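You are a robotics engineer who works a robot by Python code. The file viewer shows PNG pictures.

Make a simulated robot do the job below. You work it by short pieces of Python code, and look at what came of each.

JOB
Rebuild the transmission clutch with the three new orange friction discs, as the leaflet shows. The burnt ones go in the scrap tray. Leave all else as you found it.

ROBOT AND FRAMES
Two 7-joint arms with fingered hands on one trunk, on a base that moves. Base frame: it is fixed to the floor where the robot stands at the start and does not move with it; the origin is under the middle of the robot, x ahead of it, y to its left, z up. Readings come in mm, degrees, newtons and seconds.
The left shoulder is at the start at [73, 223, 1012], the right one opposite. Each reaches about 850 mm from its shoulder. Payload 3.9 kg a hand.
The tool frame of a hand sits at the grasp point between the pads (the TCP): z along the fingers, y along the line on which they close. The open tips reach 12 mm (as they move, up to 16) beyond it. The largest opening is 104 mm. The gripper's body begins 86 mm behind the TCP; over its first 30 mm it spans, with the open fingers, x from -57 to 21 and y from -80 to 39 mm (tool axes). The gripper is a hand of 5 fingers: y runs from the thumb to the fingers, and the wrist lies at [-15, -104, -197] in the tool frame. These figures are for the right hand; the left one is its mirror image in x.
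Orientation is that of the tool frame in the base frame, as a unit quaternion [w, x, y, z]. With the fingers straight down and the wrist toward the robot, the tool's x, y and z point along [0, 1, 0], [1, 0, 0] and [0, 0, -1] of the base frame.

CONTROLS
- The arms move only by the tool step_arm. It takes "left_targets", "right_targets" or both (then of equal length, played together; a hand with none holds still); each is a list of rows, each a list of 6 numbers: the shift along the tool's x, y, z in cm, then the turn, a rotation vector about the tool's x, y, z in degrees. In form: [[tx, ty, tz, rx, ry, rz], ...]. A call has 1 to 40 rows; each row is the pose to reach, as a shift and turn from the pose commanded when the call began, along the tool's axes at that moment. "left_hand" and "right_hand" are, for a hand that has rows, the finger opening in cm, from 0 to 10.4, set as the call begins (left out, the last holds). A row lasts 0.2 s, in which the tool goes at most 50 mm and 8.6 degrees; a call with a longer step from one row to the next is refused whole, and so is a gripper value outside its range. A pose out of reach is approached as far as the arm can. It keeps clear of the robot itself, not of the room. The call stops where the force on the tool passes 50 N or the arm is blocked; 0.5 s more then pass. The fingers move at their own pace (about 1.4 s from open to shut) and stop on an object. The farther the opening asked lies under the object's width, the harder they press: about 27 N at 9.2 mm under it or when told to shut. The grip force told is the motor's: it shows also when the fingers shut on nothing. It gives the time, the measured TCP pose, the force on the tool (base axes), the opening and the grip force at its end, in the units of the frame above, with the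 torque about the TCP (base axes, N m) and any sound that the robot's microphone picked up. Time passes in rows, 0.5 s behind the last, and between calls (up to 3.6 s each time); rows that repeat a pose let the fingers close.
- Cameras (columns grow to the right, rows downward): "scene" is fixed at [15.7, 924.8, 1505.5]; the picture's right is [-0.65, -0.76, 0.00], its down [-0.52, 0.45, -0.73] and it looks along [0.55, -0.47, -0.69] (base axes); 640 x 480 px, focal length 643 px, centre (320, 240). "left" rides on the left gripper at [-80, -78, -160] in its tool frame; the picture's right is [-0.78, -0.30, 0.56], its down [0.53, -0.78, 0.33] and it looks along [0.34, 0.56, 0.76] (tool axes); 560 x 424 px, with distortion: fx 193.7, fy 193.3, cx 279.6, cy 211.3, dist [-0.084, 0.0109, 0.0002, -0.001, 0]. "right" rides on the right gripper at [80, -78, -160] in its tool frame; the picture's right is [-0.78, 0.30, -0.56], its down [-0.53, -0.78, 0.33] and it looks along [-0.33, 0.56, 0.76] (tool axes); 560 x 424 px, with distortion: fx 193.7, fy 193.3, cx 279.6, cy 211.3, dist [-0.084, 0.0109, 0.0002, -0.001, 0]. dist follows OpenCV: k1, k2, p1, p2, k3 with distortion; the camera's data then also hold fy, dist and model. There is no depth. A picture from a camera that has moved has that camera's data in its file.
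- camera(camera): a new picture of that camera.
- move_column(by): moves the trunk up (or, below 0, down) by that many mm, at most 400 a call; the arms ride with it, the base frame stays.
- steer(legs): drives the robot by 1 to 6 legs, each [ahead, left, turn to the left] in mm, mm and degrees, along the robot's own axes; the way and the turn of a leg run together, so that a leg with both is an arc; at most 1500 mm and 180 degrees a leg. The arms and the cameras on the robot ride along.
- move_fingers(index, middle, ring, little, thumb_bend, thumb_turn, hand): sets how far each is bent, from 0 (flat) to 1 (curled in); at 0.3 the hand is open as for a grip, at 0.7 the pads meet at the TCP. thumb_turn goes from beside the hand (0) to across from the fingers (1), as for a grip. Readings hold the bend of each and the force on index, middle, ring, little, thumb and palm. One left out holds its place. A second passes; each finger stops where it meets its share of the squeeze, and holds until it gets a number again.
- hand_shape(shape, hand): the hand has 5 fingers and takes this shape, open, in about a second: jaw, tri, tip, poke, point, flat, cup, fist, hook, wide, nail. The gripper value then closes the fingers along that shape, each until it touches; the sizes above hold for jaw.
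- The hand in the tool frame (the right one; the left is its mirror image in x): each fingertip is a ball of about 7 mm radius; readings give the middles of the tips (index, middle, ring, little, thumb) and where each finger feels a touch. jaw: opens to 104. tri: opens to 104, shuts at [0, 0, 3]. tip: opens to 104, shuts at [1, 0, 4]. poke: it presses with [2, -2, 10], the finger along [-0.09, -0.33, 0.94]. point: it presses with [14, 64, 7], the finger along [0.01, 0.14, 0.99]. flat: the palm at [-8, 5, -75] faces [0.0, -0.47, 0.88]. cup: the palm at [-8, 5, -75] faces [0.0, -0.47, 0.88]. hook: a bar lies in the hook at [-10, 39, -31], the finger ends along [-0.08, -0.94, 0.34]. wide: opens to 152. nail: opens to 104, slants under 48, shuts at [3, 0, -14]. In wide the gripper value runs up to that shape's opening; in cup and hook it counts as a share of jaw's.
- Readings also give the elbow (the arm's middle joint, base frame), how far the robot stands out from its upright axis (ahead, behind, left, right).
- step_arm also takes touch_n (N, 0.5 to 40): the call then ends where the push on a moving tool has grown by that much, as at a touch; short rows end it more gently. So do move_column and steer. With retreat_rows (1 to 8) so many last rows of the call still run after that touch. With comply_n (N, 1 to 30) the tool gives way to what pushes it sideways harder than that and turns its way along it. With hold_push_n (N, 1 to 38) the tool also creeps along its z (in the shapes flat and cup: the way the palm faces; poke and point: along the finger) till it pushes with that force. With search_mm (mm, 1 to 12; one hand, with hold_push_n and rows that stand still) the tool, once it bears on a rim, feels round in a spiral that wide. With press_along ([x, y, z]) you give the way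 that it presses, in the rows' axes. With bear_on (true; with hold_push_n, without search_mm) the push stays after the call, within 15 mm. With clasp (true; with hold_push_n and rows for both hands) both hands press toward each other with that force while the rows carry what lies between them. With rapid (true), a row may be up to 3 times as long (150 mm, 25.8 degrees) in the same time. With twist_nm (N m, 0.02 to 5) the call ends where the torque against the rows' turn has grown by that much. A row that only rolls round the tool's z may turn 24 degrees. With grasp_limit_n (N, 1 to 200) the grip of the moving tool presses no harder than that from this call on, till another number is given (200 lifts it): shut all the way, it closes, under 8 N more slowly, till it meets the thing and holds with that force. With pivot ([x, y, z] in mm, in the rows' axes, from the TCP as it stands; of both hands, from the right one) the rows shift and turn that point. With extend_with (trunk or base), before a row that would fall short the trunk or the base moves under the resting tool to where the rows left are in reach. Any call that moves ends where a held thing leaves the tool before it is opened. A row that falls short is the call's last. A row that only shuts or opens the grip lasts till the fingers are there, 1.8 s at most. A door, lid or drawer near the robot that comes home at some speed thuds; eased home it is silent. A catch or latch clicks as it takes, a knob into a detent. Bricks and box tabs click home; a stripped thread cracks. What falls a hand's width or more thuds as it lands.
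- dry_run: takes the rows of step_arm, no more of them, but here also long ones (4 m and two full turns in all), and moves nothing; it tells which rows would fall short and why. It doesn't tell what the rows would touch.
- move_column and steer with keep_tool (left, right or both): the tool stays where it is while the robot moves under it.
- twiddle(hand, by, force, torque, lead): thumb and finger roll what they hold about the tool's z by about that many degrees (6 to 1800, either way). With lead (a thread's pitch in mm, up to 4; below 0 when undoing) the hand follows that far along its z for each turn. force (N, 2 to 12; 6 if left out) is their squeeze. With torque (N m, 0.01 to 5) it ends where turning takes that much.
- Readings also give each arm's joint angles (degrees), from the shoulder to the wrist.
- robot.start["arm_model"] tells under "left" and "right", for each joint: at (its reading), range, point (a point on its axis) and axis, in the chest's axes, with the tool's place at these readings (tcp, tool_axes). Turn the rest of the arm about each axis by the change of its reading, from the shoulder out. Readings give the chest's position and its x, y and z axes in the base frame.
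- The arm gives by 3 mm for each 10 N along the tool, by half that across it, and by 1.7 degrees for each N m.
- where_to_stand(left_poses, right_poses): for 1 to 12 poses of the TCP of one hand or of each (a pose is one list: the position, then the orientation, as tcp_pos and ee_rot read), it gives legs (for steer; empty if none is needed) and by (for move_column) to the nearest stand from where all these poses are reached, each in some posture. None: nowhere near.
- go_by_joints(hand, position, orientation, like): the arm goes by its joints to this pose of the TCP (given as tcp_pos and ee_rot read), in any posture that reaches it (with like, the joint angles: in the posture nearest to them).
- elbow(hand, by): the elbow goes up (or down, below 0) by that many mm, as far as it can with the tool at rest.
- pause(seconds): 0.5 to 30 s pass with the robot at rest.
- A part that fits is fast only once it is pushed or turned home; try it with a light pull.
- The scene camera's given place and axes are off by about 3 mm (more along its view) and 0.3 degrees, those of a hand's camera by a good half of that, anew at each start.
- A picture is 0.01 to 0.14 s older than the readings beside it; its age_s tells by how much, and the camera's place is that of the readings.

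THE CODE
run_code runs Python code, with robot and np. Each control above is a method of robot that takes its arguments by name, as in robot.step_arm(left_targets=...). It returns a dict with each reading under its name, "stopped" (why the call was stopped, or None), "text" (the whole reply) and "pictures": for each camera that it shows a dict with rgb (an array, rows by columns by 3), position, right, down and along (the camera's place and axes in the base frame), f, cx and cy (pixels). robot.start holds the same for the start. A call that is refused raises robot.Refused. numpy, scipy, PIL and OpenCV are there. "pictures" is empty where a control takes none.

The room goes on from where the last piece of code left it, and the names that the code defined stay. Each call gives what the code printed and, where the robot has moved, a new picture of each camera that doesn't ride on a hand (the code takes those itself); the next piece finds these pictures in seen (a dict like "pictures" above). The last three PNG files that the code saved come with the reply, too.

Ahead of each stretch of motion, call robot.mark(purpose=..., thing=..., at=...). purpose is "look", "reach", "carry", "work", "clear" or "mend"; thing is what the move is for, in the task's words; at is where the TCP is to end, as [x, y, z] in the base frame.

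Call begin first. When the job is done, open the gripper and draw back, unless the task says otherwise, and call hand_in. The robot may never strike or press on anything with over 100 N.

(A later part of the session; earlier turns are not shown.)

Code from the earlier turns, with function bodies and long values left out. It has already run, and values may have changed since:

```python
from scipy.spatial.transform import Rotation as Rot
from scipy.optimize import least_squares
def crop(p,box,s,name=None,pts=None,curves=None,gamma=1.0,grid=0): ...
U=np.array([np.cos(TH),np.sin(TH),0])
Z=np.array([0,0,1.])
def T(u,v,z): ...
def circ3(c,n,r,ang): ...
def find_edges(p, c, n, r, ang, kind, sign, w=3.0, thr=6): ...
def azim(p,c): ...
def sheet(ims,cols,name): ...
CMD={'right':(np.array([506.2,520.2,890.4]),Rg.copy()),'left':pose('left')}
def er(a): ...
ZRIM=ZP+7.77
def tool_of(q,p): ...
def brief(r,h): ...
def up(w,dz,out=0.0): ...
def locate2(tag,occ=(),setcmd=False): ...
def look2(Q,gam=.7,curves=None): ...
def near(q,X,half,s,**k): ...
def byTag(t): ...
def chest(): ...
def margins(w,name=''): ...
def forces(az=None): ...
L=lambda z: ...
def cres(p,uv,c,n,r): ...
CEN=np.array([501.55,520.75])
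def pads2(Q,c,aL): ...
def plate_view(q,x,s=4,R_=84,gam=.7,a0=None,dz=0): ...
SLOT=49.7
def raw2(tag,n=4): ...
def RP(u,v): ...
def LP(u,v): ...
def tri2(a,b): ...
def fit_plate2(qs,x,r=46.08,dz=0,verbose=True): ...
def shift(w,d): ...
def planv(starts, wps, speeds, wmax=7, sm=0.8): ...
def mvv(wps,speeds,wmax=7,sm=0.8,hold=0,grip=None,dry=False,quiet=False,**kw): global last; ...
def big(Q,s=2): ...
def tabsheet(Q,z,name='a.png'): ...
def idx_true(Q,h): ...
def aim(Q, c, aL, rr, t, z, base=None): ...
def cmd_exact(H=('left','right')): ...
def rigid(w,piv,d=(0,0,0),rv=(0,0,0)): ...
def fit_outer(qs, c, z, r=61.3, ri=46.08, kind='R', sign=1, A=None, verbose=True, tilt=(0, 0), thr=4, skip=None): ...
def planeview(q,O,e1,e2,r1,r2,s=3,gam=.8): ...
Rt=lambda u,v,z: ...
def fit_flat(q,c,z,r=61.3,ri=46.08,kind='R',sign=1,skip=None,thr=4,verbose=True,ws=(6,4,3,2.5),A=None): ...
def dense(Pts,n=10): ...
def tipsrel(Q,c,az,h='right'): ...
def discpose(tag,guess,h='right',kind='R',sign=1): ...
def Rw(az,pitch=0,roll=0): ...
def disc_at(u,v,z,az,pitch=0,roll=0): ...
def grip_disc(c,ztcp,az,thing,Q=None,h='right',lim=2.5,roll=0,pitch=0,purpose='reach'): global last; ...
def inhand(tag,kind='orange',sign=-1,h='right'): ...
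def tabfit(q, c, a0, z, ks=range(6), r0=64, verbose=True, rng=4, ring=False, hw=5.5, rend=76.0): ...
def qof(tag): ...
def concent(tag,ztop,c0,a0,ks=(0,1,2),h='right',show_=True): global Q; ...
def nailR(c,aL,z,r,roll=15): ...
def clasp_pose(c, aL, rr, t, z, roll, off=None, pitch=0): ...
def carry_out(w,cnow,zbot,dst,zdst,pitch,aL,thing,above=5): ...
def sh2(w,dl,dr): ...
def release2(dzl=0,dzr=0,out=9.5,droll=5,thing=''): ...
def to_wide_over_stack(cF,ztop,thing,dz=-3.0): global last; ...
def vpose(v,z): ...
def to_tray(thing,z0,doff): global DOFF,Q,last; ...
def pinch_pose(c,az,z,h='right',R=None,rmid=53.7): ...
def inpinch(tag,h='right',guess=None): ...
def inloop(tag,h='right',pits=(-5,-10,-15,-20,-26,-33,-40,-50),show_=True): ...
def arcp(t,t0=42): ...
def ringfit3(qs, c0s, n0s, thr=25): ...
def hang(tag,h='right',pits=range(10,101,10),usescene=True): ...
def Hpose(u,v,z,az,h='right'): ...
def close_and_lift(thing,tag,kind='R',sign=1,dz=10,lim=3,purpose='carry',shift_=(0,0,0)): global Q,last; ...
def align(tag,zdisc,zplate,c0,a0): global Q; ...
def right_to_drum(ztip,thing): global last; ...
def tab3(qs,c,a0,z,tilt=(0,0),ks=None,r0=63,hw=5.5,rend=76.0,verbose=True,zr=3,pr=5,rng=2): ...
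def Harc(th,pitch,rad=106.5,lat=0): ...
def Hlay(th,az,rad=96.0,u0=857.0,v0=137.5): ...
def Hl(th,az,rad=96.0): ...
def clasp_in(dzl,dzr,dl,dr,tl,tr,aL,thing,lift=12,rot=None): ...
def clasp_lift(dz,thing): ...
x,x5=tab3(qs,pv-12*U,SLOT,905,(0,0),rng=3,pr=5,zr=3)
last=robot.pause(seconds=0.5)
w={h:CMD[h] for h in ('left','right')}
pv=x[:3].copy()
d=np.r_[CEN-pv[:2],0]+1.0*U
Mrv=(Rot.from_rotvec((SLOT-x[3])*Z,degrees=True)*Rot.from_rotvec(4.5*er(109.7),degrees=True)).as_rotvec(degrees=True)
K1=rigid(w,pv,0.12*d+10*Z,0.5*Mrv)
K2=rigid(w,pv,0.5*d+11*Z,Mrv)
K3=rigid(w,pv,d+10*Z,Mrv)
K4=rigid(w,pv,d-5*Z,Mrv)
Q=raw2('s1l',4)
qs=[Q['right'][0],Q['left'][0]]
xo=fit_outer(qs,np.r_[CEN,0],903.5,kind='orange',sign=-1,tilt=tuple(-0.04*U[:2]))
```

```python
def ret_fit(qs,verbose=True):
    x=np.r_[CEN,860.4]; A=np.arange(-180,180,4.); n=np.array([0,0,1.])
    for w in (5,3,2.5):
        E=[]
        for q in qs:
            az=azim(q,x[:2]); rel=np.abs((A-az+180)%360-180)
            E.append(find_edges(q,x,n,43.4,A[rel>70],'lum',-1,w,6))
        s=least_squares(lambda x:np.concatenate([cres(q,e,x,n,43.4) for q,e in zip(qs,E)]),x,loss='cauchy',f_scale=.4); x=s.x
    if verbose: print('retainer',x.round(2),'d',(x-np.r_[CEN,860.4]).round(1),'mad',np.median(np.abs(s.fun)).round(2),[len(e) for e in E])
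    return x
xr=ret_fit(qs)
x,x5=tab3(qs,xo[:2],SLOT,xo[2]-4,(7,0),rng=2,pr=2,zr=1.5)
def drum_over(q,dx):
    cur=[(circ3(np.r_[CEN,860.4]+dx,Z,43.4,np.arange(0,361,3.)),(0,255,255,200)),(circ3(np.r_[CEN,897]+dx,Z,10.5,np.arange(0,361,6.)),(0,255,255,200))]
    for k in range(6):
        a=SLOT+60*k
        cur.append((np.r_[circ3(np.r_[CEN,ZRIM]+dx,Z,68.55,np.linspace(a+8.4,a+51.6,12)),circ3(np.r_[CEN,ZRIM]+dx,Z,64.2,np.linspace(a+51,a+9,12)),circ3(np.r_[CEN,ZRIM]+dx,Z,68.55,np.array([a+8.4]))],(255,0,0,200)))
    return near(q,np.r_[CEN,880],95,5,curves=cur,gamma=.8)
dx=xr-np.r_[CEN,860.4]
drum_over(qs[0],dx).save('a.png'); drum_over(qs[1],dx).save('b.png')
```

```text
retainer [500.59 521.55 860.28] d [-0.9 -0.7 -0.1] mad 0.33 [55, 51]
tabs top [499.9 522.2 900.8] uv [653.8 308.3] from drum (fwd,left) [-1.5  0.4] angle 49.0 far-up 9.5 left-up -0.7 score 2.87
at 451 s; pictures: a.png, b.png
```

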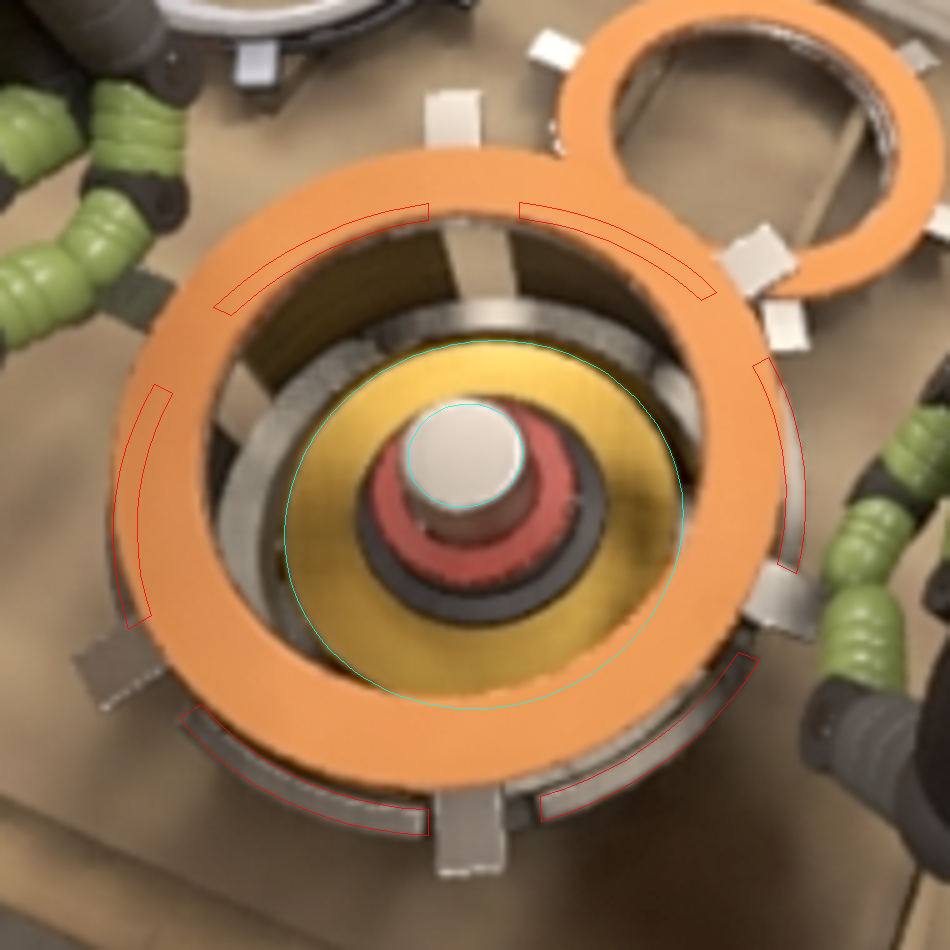

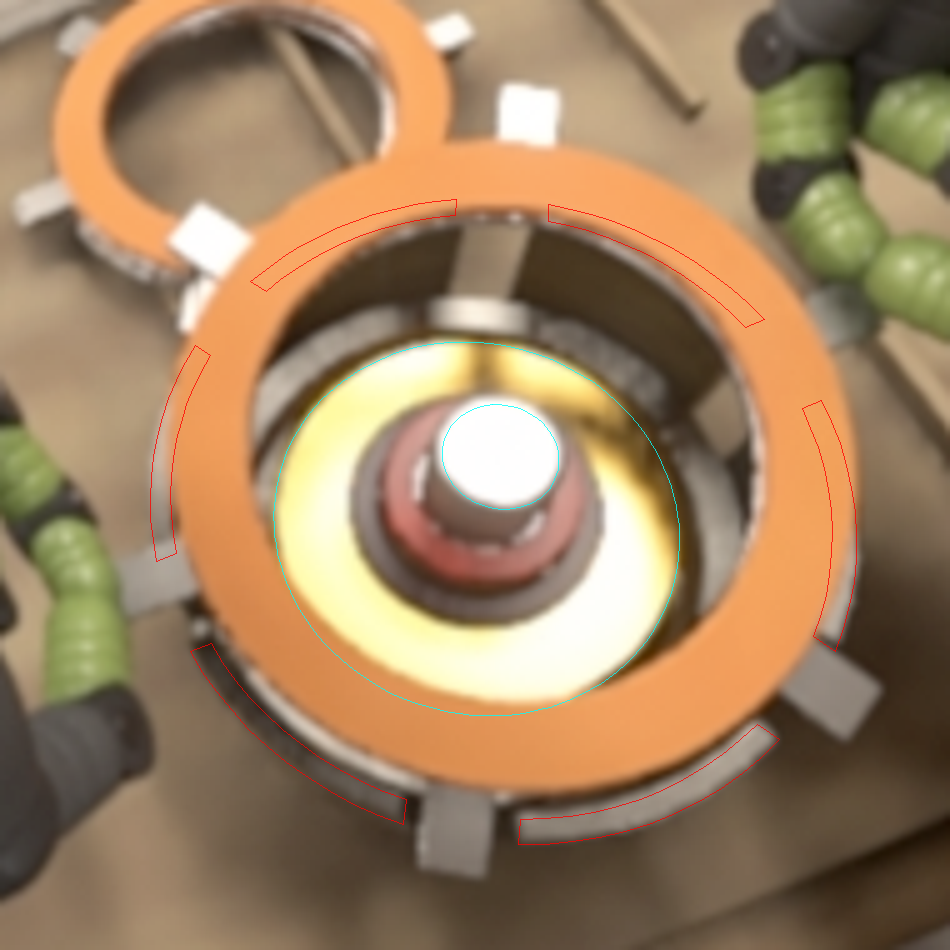

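```python
w={h:CMD[h] for h in ('left','right')}
K1=shift(w,np.array([0.4,-0.4,-8])); K2=shift(K1,-30*Z); K3=shift(K2,-9.5*Z)
robot.mark(purpose='carry',thing='bottom steel plate with its new disc',at=K3['right'][0].round(0).tolist())
r=mvv([K1,K2,K3],[4,5,3],sm=0.5,touch_n=4); forces()
if r['stopped']: CMD.update(cmd_exact())
pads2(None,CEN,109.7)
Q=locate2('s1m'); qs=[Q['right'][0],Q['left'][0]]
xo=fit_outer(qs,np.r_[CEN,0],857,kind='orange',sign=-1)
look2(Q)
```

```text
rows 13 stopped: None clock 454.0 heard None []
  left tcp [472.7, 599.0, 838.5] F [-1.5, 5.9, -1.6] M [-0.12, 0.0, 0.04] w 0.1 gf 3.0 ff [7.9, 0.0, 0.0, 0.1, 0.0, 0.1]
      idx [-3.7, 2.7, -14.1] thumb [-2.9, -5.5, -14.5] touch [[-7.5, 1.8, -11.1], None, None, None, None] q [100.0, 38.0, -84.0, 117.0, 69.0, -70.0, 81.0]
      err [-0.4  4.9  1.6] [ 0.2 -0.2 -0.1]
  right tcp [530.0, 452.1, 839.8] F [2.0, -5.5, -1.4] M [0.06, 0.03, 0.02] w 0.0 gf 3.3 ff [1.4, 0.0, 0.0, 0.1, 7.1, 0.1]
      idx [3.4, 5.0, -13.8] thumb [-0.9, -5.8, -15.7] touch [[4.7, 0.9, -11.2], None, None, None, [4.9, -3.6, -9.6]] q [91.0, 55.0, -72.0, 130.0, -116.0, 80.0, -89.0]
      err [ 1.  -1.2  0.4] [-0.3  0.2  0.1]
left out 6.0 fwd 0.8 up -1.6 (mean 6.0 0.8 -1.6) idx 7.9 th 0.0 | right out 5.8 fwd -0.2 up -1.4 (mean 5.8 -0.2 -1.4) idx 1.4 th 7.1 | 
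left idx,thumb (r,t,z) cam [[83.3, 3.7, 852.4], [84.0, -4.4, 853.8]]  enc [[83.3, 3.7, 852.4], [84.0, -4.4, 853.8]]
right idx,thumb (r,t,z) cam [[77.0, 10.5, 852.9], [82.0, 0.0, 855.0]]  enc [[77.0, 10.5, 852.9], [82.0, 0.0, 855.0]]
right true [529.1 452.8 840.1] minus cmd [ 0.  -0.5  0.8] shift [-2.6  1.6  0.2]
left true [472.2 597.9 838.7] minus cmd [-1.   3.8  1.8] shift [-1.  -0.4 -1.1]
ring [501.26 522.75 855.88] uv 655.3 308.4 slope deg (far, left) [0.4 0.1] mad 0.17 [(57, 50), (56, 49)]
at 454 s; pictures: scene, a.png, b.png
```

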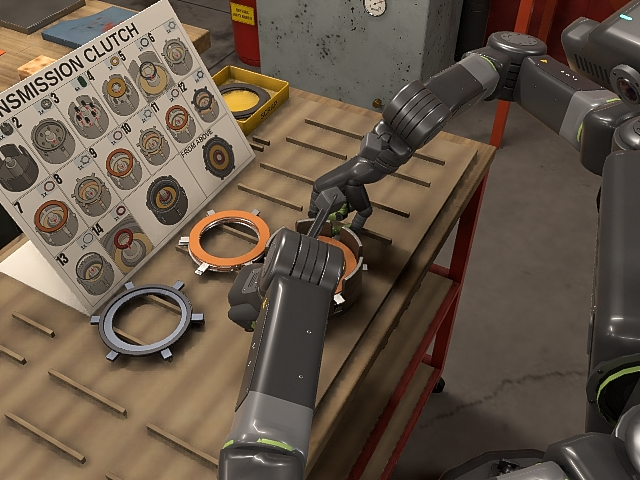

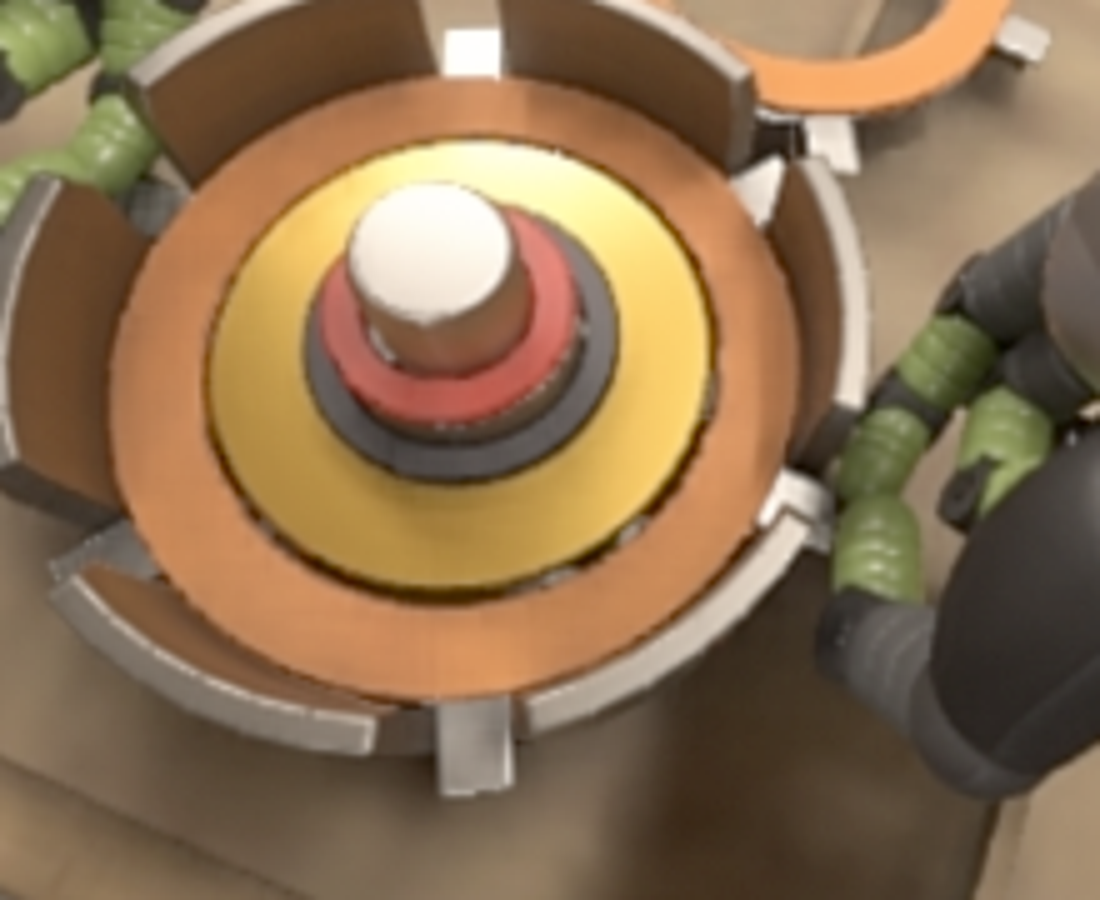

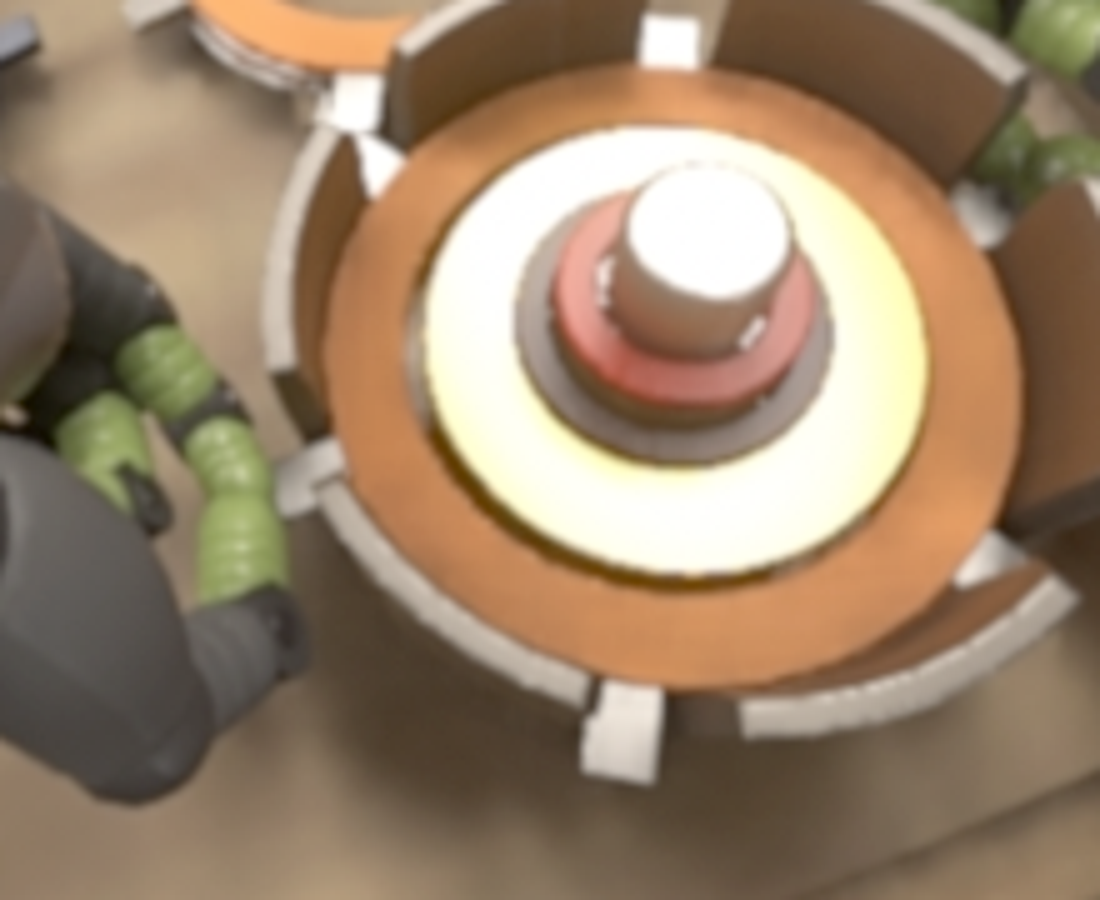

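```python
def tab_in_tool(tag,x,ks=None):
    # end of the gripped tab (top face) in each tool frame, from that hand's own picture
    o={}
    M=Rot.from_rotvec(-x[4]*er(109.7)+x[5]*er(19.7),degrees=True).as_matrix()
    for h,c,a in (('left','L',x[3]+60),('right','R',x[3]+240)):
        q=x[6][h] if len(x)>6 else qof(c+tag); p=byTag(c+tag); X,R=tool_of(q,p)
        o[h]=R.T@(np.array(x[:3],float)+76*M@er(a)-X)
    return o
for tg,c0,z0,t0 in (('s1c',CEN,865.4,-2.6),('s1e',T(805.3,301.3,0),842,-2.7),('s1h',T(806.1,299.2,0),847,4.9)):
    xx_,_=tab3([qof('R'+tg),qof('L'+tg)],c0,49,z0,(t0,0),rng=2,pr=1.5,zr=1.5)
    print(tg,{h:v.round(1) for h,v in tab_in_tool(tg,xx_).items()})
r=release2(-1.2,-1.2,out=10,droll=3,thing='bottom steel plate with its new disc')
cS=T(806.3,301.5,0); aL=111
OFFS={'left':np.array([0.6,1.8,2.4]),'right':np.array([1.6,0,0])}
A1=clasp_pose(T(690,306,0),110,95,3,853,21,OFFS); A2=clasp_pose(cS-14*U,aL,94,3,843,20,OFFS); A3=clasp_pose(cS,aL,87,3,834,20,OFFS)
if not r['stopped']:
    robot.mark(purpose='reach',thing='second steel plate with its new disc',at=A3['right'][0].round(0).tolist())
    r=mvv([A1,A2,A3],[16,28,7],wmax=3.5,sm=0.9)
Q=raw2('s2a',4); qs=[Q['right'][0],Q['left'][0]]
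x,x5=tab3(qs,cS,51,831,(0,0),rng=3,pr=1.5,zr=2)
for q in qs: tabfit(q,x[:2],x[3],830.6); fit_flat(q,x[:2],834.6,kind='orange',sign=-1)
pads2(Q,x[:2],x[3]+60); print({h:v.round(1) for h,v in tab_in_tool('s2a',x).items()})
sheet([plate_view(q,x5,s=3.5,a0=x[3]) for q in qs],2,'c.png')
```

```text
tabs top [503.4 521.9 864.6] uv [657.  306.8] from drum (fwd,left) [ 1.7 -1. ] angle 49.6 far-up -2.2 left-up 0.2 score 2.90
s1c {'left': array([-10.1,   1. , -14.2]), 'right': array([  7.2,   1.7, -12.8])}
tabs top [643.8 569.8 842. ] uv [805.3 301.3] from drum (fwd,left) [150.1  -3.2] angle 49.3 far-up -2.8 left-up -0.4 score 2.99
s1e {'left': array([ -8. ,   1. , -13.7]), 'right': array([  6.8,   1.6, -13.9])}
tabs top [645.4 568.2 847.1] uv [806.1 299.2] from drum (fwd,left) [151.   -5.3] angle 47.3 far-up 4.9 left-up -0.1 score 2.87
s1h {'left': array([ -8.8,  -0.3, -13.1]), 'right': array([  5.3,  -4.5, -12.5])}
rows 5 stopped: None clock 455.4 heard None []
  left tcp [467.4, 606.2, 837.4] F [-0.6, 0.4, 0.1] M [0.01, 0.01, 0.0] w 0.1 gf 3.1 ff [0.0, 0.0, 0.0, 0.0, 0.1, 0.0]
      idx [-3.7, 2.7, -14.1] thumb [-2.9, -5.5, -14.5] touch None q [102.0, 38.0, -85.0, 116.0, 69.0, -72.0, 80.0]
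      err [-1.8  2.1  1.7] [ 0.3 -0.  -0.2]
  right tcp [532.6, 444.8, 838.2] F [0.1, -0.5, -0.5] M [0.02, -0.01, 0.0] w 0.0 gf 2.3 ff [0.0, 0.1, 0.0, 0.1, 0.0, 0.0]
      idx [3.4, 5.0, -13.8] thumb [1.0, -5.2, -15.0] touch None q [92.0, 55.0, -73.0, 130.0, -116.0, 83.0, -90.0]
      err [-0.4  1.4  0.1] [ 0.1  0.1 -0.2]
left out 0.6 fwd -0.4 up 0.1 (mean 0.6 -0.4 0.1) idx 0.0 th 0.1 | right out 0.5 fwd -0.1 up -0.5 (mean 0.5 -0.1 -0.5) idx 0.0 th 0.0 | 
rows 12 stopped: None clock 458.0 heard None []
  left tcp [611.6, 650.5, 820.2] F [0.0, 0.3, 0.0] M [-0.01, 0.0, -0.01] w 0.1 gf 3.4 ff [0.0, 0.0, 0.1, 0.0, 0.0, 0.0]
      idx [-3.7, 2.7, -14.1] thumb [-2.9, -5.5, -14.5] touch None q [98.0, 26.0, -85.0, 87.0, 64.0, -56.0, 64.0]
      err [-1.6  1.7  3. ] [ 0.   0.1 -0.3]
  right tcp [673.0, 488.5, 820.3] F [0.2, -0.6, 0.9] M [0.04, 0.0, 0.01] w 0.0 gf 3.0 ff [0.0, 0.0, 0.0, 0.0, 0.0, 0.1]
      idx [3.4, 5.0, -13.8] thumb [1.0, -5.2, -15.0] touch None q [90.0, 50.0, -75.0, 105.0, -124.0, 65.0, -106.0]
      err [-0.9 -1.6  0.7] [ 0.2  0.3 -0.2]
tabs top [645.6 567.5 832.5] uv [806.1 298.4] from drum (fwd,left) [151.   -6.1] angle 50.4 far-up -0.0 left-up -0.3 score 3.12
Rs2a tabs centre [645.94 568.21] uv 806.7 299.0 angle 50.5 score 3.24
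Rs2a flat ring [646.87 567.98] uv 807.4 298.4 mad 0.18 57 50
Ls2a tabs centre [646.69 566.4 ] uv 806.7 297.0 angle 50.63 score 3.0
Ls2a flat ring [647.77 566.94] uv 807.9 297.1 mad 0.15 56 50
left idx,thumb (r,t,z) cam [[88.3, 2.2, 834.4], [89.2, -6.0, 834.5]]  enc [[91.0, -0.2, 834.7], [91.9, -8.4, 834.8]]
right idx,thumb (r,t,z) cam [[83.1, 3.9, 834.0], [85.9, -6.3, 834.4]]  enc [[85.1, 3.1, 834.4], [87.8, -7.0, 834.7]]
{'left': array([-14.5,   0.4,  -7.7]), 'right': array([  9.7,   1.2, -10.3])}
at 458 s; pictures: scene, c.png
```

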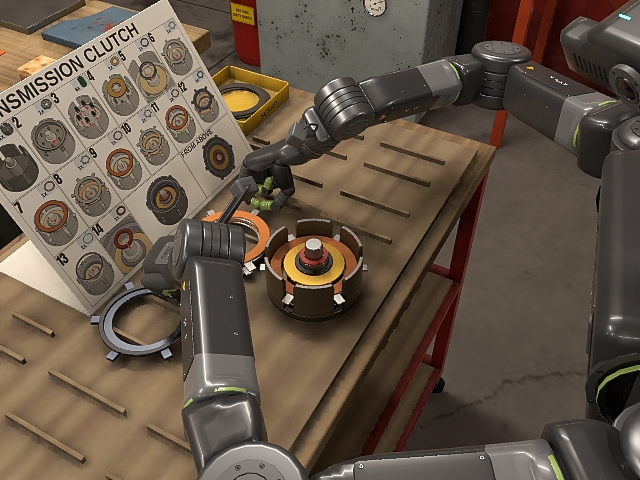

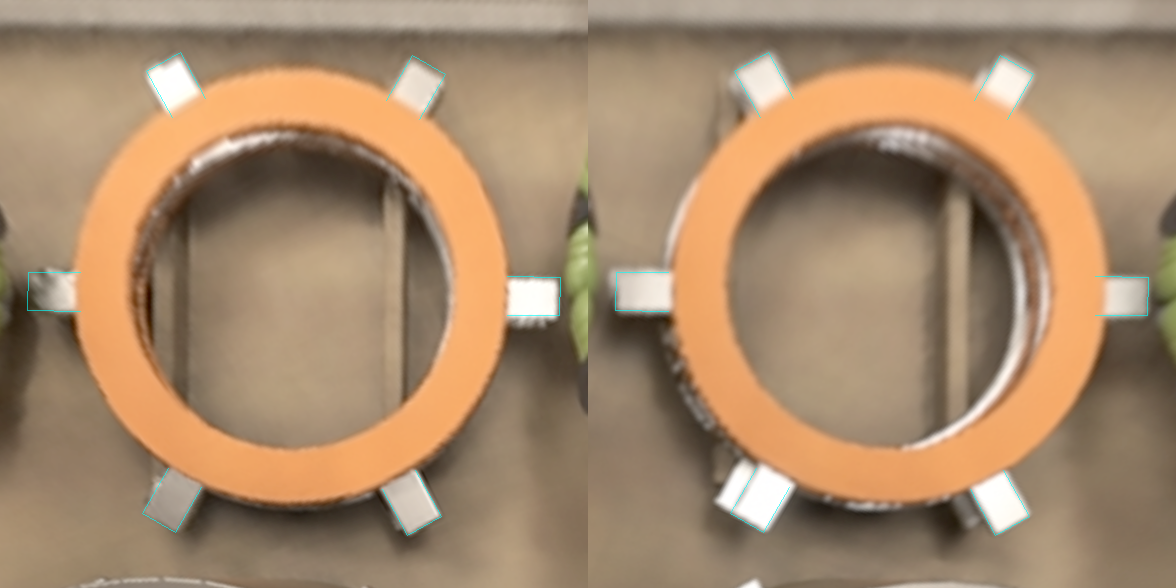

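```python
def own(tag,c0,a0,z,tilt=0,verbose=True):
    o={}
    for h,c,da in (('left','L',60),('right','R',240)):
        q=qof(c+tag); p=byTag(c+tag); X,R=tool_of(q,p)
        xt=tabfit(q,c0,a0,z,verbose=False,rng=3)
        e=er(xt[2]+da); E=np.r_[xt[:2],z]+76*e; t=np.array(p['read'][h+'_fingertips'])[[0,4]]; W=X+t@R.T
        o[h]=R.T@(E-X)
        if verbose: print(tag,h,'tab in tool',o[h].round(1),'TCP rel (r,t,z)',np.round([(X-E)@e,(X-E)@er(xt[2]-30),(X-E)[2]],1),'tips',np.c_[(W-E)@e,(W-E)@er(xt[2]-30),(W-E)[:,2]].round(1).tolist(),'enc z',p['tcp'][2].round(1),'cam z',X[2].round(1))
    return o
own('s1a',CEN,49.6,852.3); own('s1b',CEN,49.6,852.3); own('s1g',T(807.6,301,0),49.2,837.1); own('s2a',T(806.5,298,0),50.5,830.6)
```

```text
s1a left tab in tool [-15.2   0.1  -4.7] TCP rel (r,t,z) [12.7 -0.1 -9.6] tips [[13.1, 3.4, 5.6], [16.2, -5.9, 5.2]] enc z 841.5 cam z 842.7
s1a right tab in tool [14.6  0.9 -8.5] TCP rel (r,t,z) [ 10.8  -0.9 -12.9] tips [[11.9, 5.2, 2.6], [14.1, -11.1, 4.4]] enc z 839.6 cam z 839.4
s1b left tab in tool [ -8.9   1.4 -14.7] TCP rel (r,t,z) [  3.3  -1.4 -16.8] tips [[3.8, 2.1, -1.6], [6.8, -7.2, -2.0]] enc z 835.8 cam z 835.5
s1b right tab in tool [  7.2   0.9 -15. ] TCP rel (r,t,z) [  1.7  -0.9 -16.6] tips [[2.5, 3.3, -1.8], [5.5, -6.9, -0.2]] enc z 834.5 cam z 835.7
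s1g left tab in tool [-14.7   0.6  -4.7] TCP rel (r,t,z) [12.2 -0.6 -9.4] tips [[13.7, 1.4, 5.1], [14.4, -6.2, 5.2]] enc z 829.1 cam z 827.7
s1g right tab in tool [13.8 -0.1 -5.5] TCP rel (r,t,z) [11.1  0.1 -9.9] tips [[12.2, 9.0, 4.5], [15.0, -11.4, 5.7]] enc z 825.7 cam z 827.2
s2a left tab in tool [-15.3   0.7  -5.8] TCP rel (r,t,z) [ 12.4  -0.7 -10.7] tips [[13.7, 2.0, 3.8], [14.6, -6.2, 3.9]] enc z 820.2 cam z 819.9
s2a right tab in tool [ 9.5  1.8 -7.9] TCP rel (r,t,z) [  6.2  -1.9 -10.7] tips [[7.7, 3.2, 3.4], [10.4, -7.0, 3.8]] enc z 820.3 cam z 819.9
at 458 s; pictures: none, as the robot has not moved
```

```python
def clasp_in(dzl,dzr,dl,dr,tl,tr,aL,thing,last_=5.7):
    w={h:CMD[h] for h in ('left','right')}; e=er(aL); f=er(aL-90)
    W1=sh2(w,dzl*Z-(dl-last_)*e+tl*f,dzr*Z+(dr-last_)*e+tr*f); W2=sh2(W1,-last_*e,last_*e)
    robot.mark(purpose='reach',thing=thing,at=W2['right'][0].round(0).tolist())
    r=mvv([W1,W2],[3,2],sm=0.4,hold=1); forces(); return r
cS=np.r_[x[:2],0]; aL=x[3]+60
r=clasp_in(-3.2,-4.0,11.0,6.2,-0.5,0,aL,'second steel plate with its new disc'); pads2(None,cS,aL)
Q=raw2('s2b',3); own('s2b',cS,50.5,830.6)
look2(Q)
```

```text
rows 7 stopped: None clock 459.4 heard None []
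  left tcp [615.8, 643.3, 816.3] F [-2.8, 5.2, 1.3] M [-0.09, -0.04, -0.02] w 0.1 gf 3.3 ff [10.0, 0.1, 0.0, 0.0, 0.0, 0.0]
      idx [-3.7, 2.7, -14.1] thumb [-2.9, -5.5, -14.5] touch [[-6.9, 1.6, -12.1], None, None, None, None] q [97.0, 25.0, -86.0, 87.0, 63.0, -56.0, 65.0]
      err [-0.8  5.   2.3] [ 0.1 -0.1  0. ]
  right tcp [674.2, 493.9, 815.9] F [2.7, -5.0, 0.5] M [0.06, 0.04, -0.03] w 0.0 gf 3.2 ff [7.2, 0.1, 0.0, 0.1, 0.0, 0.0]
      idx [3.4, 5.0, -13.8] thumb [1.0, -5.2, -15.0] touch [[7.0, 4.2, -12.6], None, None, None, None] q [89.0, 50.0, -76.0, 105.0, -125.0, 64.0, -105.0]
      err [ 2.4 -2.   0.3] [ 0.1  0.3 -0.4]
left out 5.9 fwd -0.7 up 1.3 (mean 5.9 -0.7 1.3) idx 10.0 th 0.0 | right out 5.6 fwd 0.7 up 0.5 (mean 5.6 0.7 0.5) idx 7.2 th 0.0 | 
left idx,thumb (r,t,z) cam [[82.8, 1.2, 830.8], [83.6, -7.1, 830.9]]  enc [[82.8, 1.2, 830.8], [83.6, -7.1, 830.9]]
right idx,thumb (r,t,z) cam [[80.5, 6.1, 830.0], [83.2, -4.0, 830.3]]  enc [[80.5, 6.1, 830.0], [83.2, -4.0, 830.3]]
s2b left tab in tool [ -9.6   1.4 -11.2] TCP rel (r,t,z) [  5.2  -1.4 -13.8] tips [[6.5, 1.2, 0.7], [7.3, -7.0, 0.8]] enc z 816.3 cam z 816.8
s2b right tab in tool [  7.8   1.2 -13.7] TCP rel (r,t,z) [  2.6  -1.2 -15.6] tips [[4.1, 3.8, -1.5], [6.8, -6.4, -1.1]] enc z 815.9 cam z 815.0
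at 459 s; pictures: scene, a.png, b.png
```

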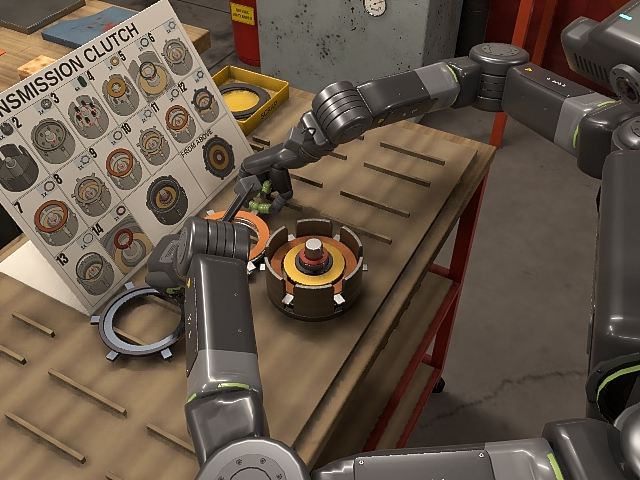

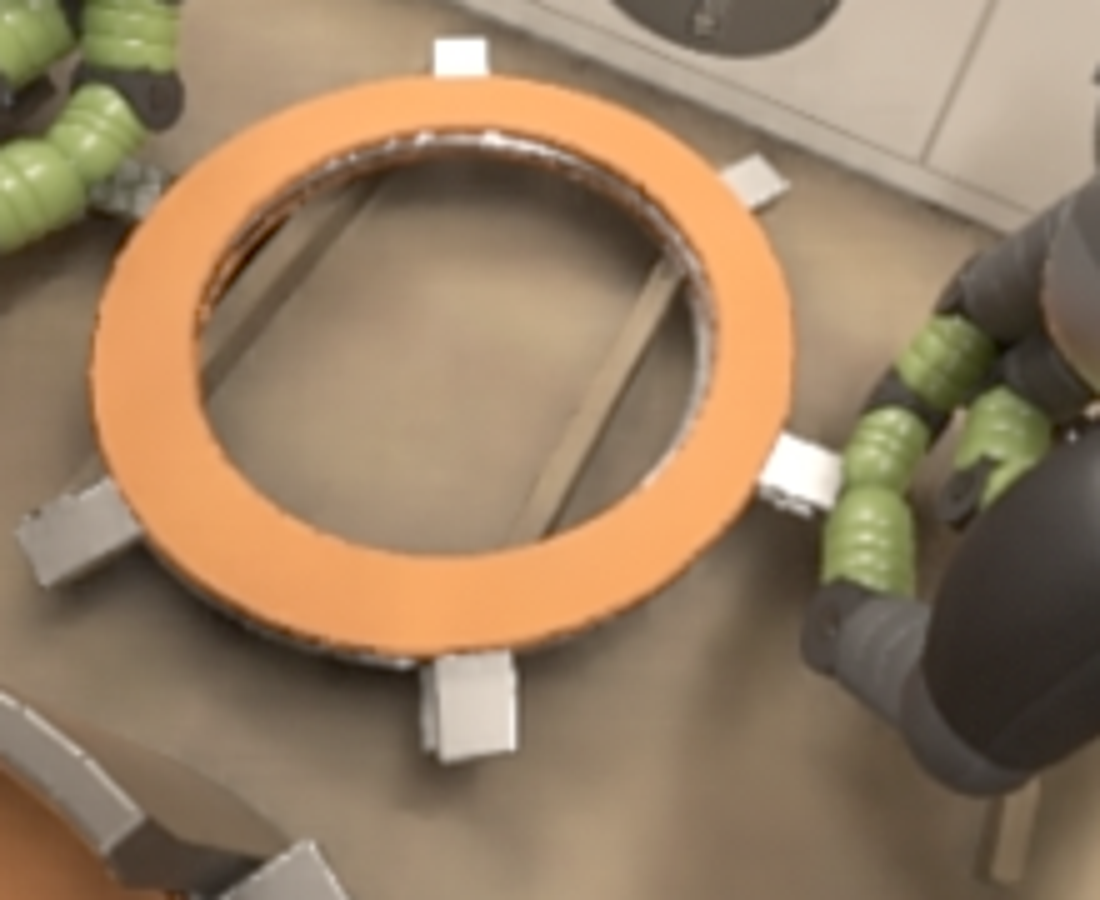

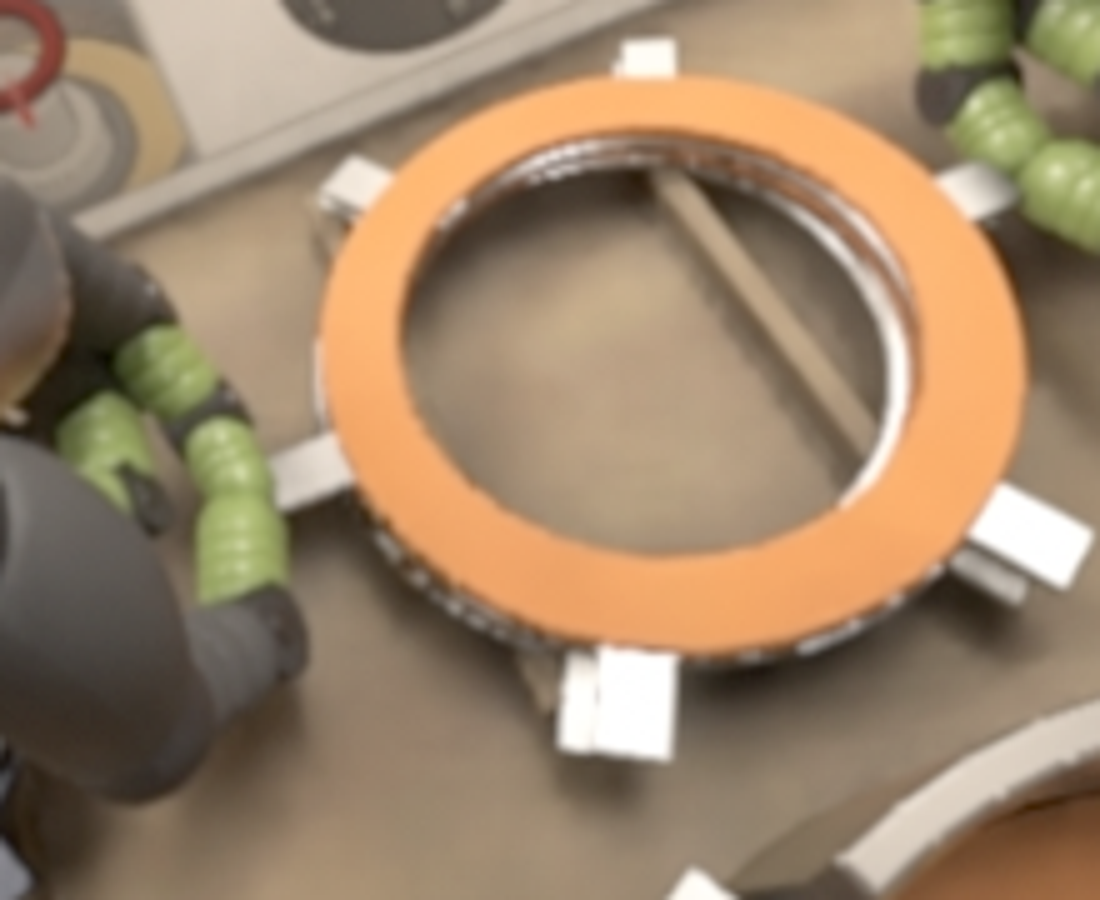

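```python
r=clasp_lift(13,'second steel plate with its new disc')
Q=raw2('s2c',3); qs=[Q['right'][0],Q['left'][0]]
xo=fit_outer(qs,cS,847,kind='orange',sign=-1)
x,x5=tab3(qs,xo[:2],50.5,xo[2]-4,(-np.degrees(xo[3:5]@U[:2]),0),rng=2,pr=2,zr=1.5); print({h:v.round(1) for h,v in tab_in_tool('s2c',x).items()})
sheet([plate_view(q,x5,s=3.5,a0=x[3]) for q in qs],2,'c.png')
```

```text
rows 6 stopped: None clock 460.9 heard None []
  left tcp [614.6, 643.0, 828.0] F [-2.0, 7.9, -1.3] M [-0.09, -0.02, 0.01] w 0.1 gf 3.0 ff [10.9, 0.0, 0.0, 0.0, 0.0, 0.1]
      idx [-3.7, 2.7, -14.1] thumb [-2.9, -5.5, -14.5] touch [[-6.7, 0.6, -11.3], None, None, None, None] q [98.0, 25.0, -85.0, 87.0, 64.0, -57.0, 65.0]
      err [-2.   4.7  1. ] [ 0.1 -0.1  0.1]
  right tcp [673.2, 493.6, 827.9] F [2.5, -6.6, -1.6] M [0.11, 0.05, -0.02] w 0.0 gf 2.9 ff [8.4, 0.1, 0.0, 0.0, 0.0, 0.0]
      idx [3.4, 5.0, -13.8] thumb [1.0, -5.2, -15.0] touch [[7.7, 4.3, -11.8], None, None, None, None] q [90.0, 50.0, -75.0, 105.0, -123.0, 66.0, -105.0]
      err [ 1.4 -2.3 -0.7] [-0.   0.4 -0.5]
left out 8.1 fwd 1.0 up -1.3 (mean 8.1 1.0 -1.3) idx 10.9 th 0.0 | right out 7.1 fwd -0.1 up -1.6 (mean 7.1 -0.1 -1.6) idx 8.4 th 0.0 | 
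ring [648.03 567.61 845.36] uv 808.4 297.7 slope deg (far, left) [ 0.3 -0.5] mad 0.15 [(57, 49), (57, 49)]
tabs top [646.8 567.4 842.3] uv [807.1 297.9] from drum (fwd,left) [152.   -6.6] angle 50.8 far-up 0.1 left-up -0.3 score 3.16
{'left': array([ -9.1,   1.7, -11.4]), 'right': array([  7.5,   0.8, -13.4])}
at 461 s; pictures: scene, c.png
```

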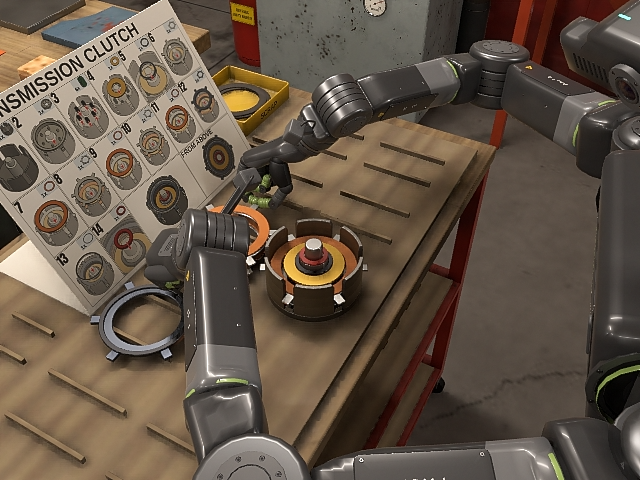

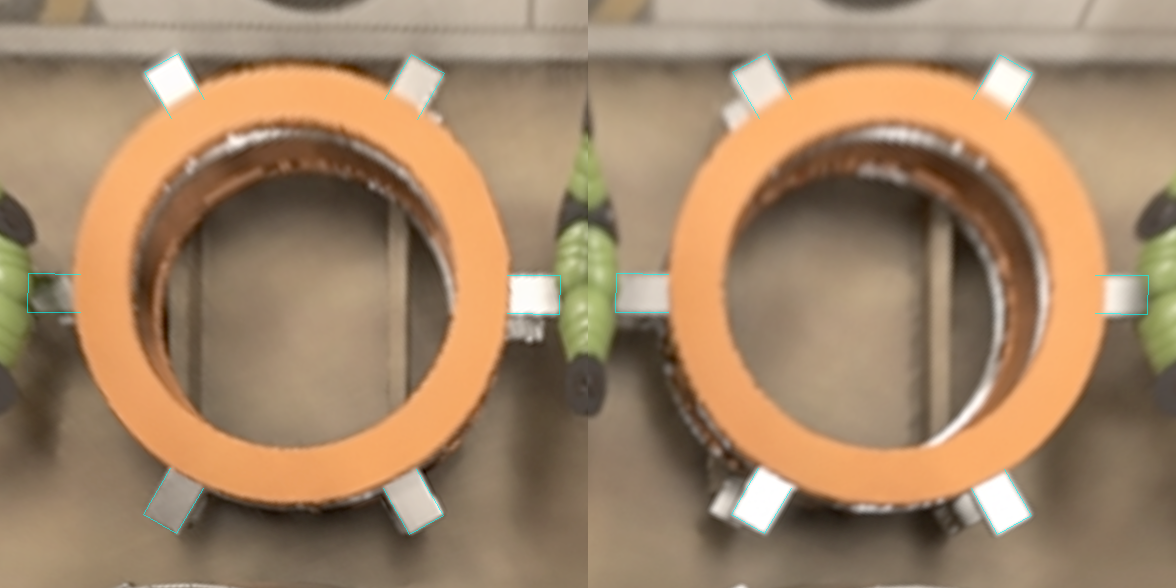

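```python
def carry_in(x,xo,thing,tag,ease=0.0,ztop=897,dth=4):
    global Q,qs
    w={h:CMD[h] for h in ('left','right')}; pv=x[:3].copy(); mid=(x[:2]+xo[:2])/2
    d=np.r_[CEN-mid,0]+1.2*U; rv=(SLOT-x[3])*Z; hi=911-pv[2]
    K1=up(rigid(w,pv,[0,0,14],0.3*rv),0,ease/2); K2=up(rigid(w,pv,0.06*d+(hi-8)*Z,rv),0,ease/2); K3=up(rigid(w,pv,0.35*d+hi*Z,rv),0,ease/2); K4=rigid(w,pv,d+(hi-1)*Z,rv); K5=rigid(w,pv,d+(ztop-pv[2])*Z,rv)
    robot.mark(purpose='carry',thing=thing,at=K5['right'][0].round(0).tolist())
    r=mvv([K1,K2,K3,K4,K5],[7,13,15,15,7],sm=1.1); forces()
    return look_in(tag,ztop,dth)
def look_in(tag,ztop,dth=4):
    global Q,qs
    Q=raw2(tag,4); qs=[Q['right'][0],Q['left'][0]]
    xo=fit_outer(qs,np.r_[CEN,0],ztop+dth,kind='orange',sign=-1)
    x,x5=tab3(qs,xo[:2],SLOT,xo[2]-dth,(-np.degrees(xo[3:5]@U[:2]),0),rng=2,pr=2,zr=1.5)
    xr=ret_fit(qs); dx=xr-np.r_[CEN,860.4]
    print('plate-drum',(x[:2]-xr[:2]).round(1),'disc-drum',(xo[:2]-xr[:2]).round(1))
    drum_over(qs[0],dx).save('a.png'); drum_over(qs[1],dx).save('b.png')
    return x,xo,xr
x,xo,xr=carry_in(x,xo,'second steel plate with its new disc','s2d',ease=0.8)
```

```text
rows 20 stopped: None clock 465.3 heard None []
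  left tcp [471.7, 599.4, 883.3] F [-2.9, 8.1, -1.0] M [-0.13, -0.07, 0.01] w 0.1 gf 2.9 ff [13.9, 0.0, 0.1, 0.0, 0.1, 0.0]
      idx [-3.7, 2.7, -14.1] thumb [-2.9, -5.5, -14.5] touch [[-7.6, 1.4, -11.5], None, None, None, None] q [105.0, 40.0, -82.0, 122.0, 65.0, -70.0, 83.0]
      err [-1.5  5.3  1.6] [ 0.3  0.1 -0. ]
  right tcp [527.4, 448.3, 882.7] F [3.9, -8.6, -1.3] M [0.14, 0.05, -0.05] w 0.0 gf 3.1 ff [9.7, 0.0, 0.0, 0.0, 2.3, 0.1]
      idx [3.4, 5.0, -13.8] thumb [1.0, -5.2, -15.0] touch [[8.0, 3.9, -12.4], None, None, None, [5.5, -1.1, -11.2]] q [97.0, 56.0, -71.0, 136.0, -120.0, 84.0, -84.0]
      err [ 1.9 -2.4 -0.5] [ 0.   0.4 -0.1]
left out 8.6 fwd 0.1 up -1.0 (mean 8.6 0.1 -1.0) idx 13.9 th 0.1 | right out 9.4 fwd 0.7 up -1.3 (mean 9.4 0.7 -1.3) idx 9.7 th 2.3 | 
ring [502.21 523.   899.53] uv 656.3 308.3 slope deg (far, left) [-2.2 -0.8] mad 0.19 [(52, 50), (54, 50)]
tabs top [500.9 522.9 896.8] uv [655.1 308.7] from drum (fwd,left) [-0.3  0.8] angle 50.1 far-up -2.3 left-up -0.4 score 3.12
retainer [502.07 522.24 858.07] d [ 0.6 -0.1 -2.3] mad 0.24 [47, 39]
plate-drum [-1.1  0.7] disc-drum [0.1 0.8]
at 465 s; pictures: scene, a.png, b.png
```

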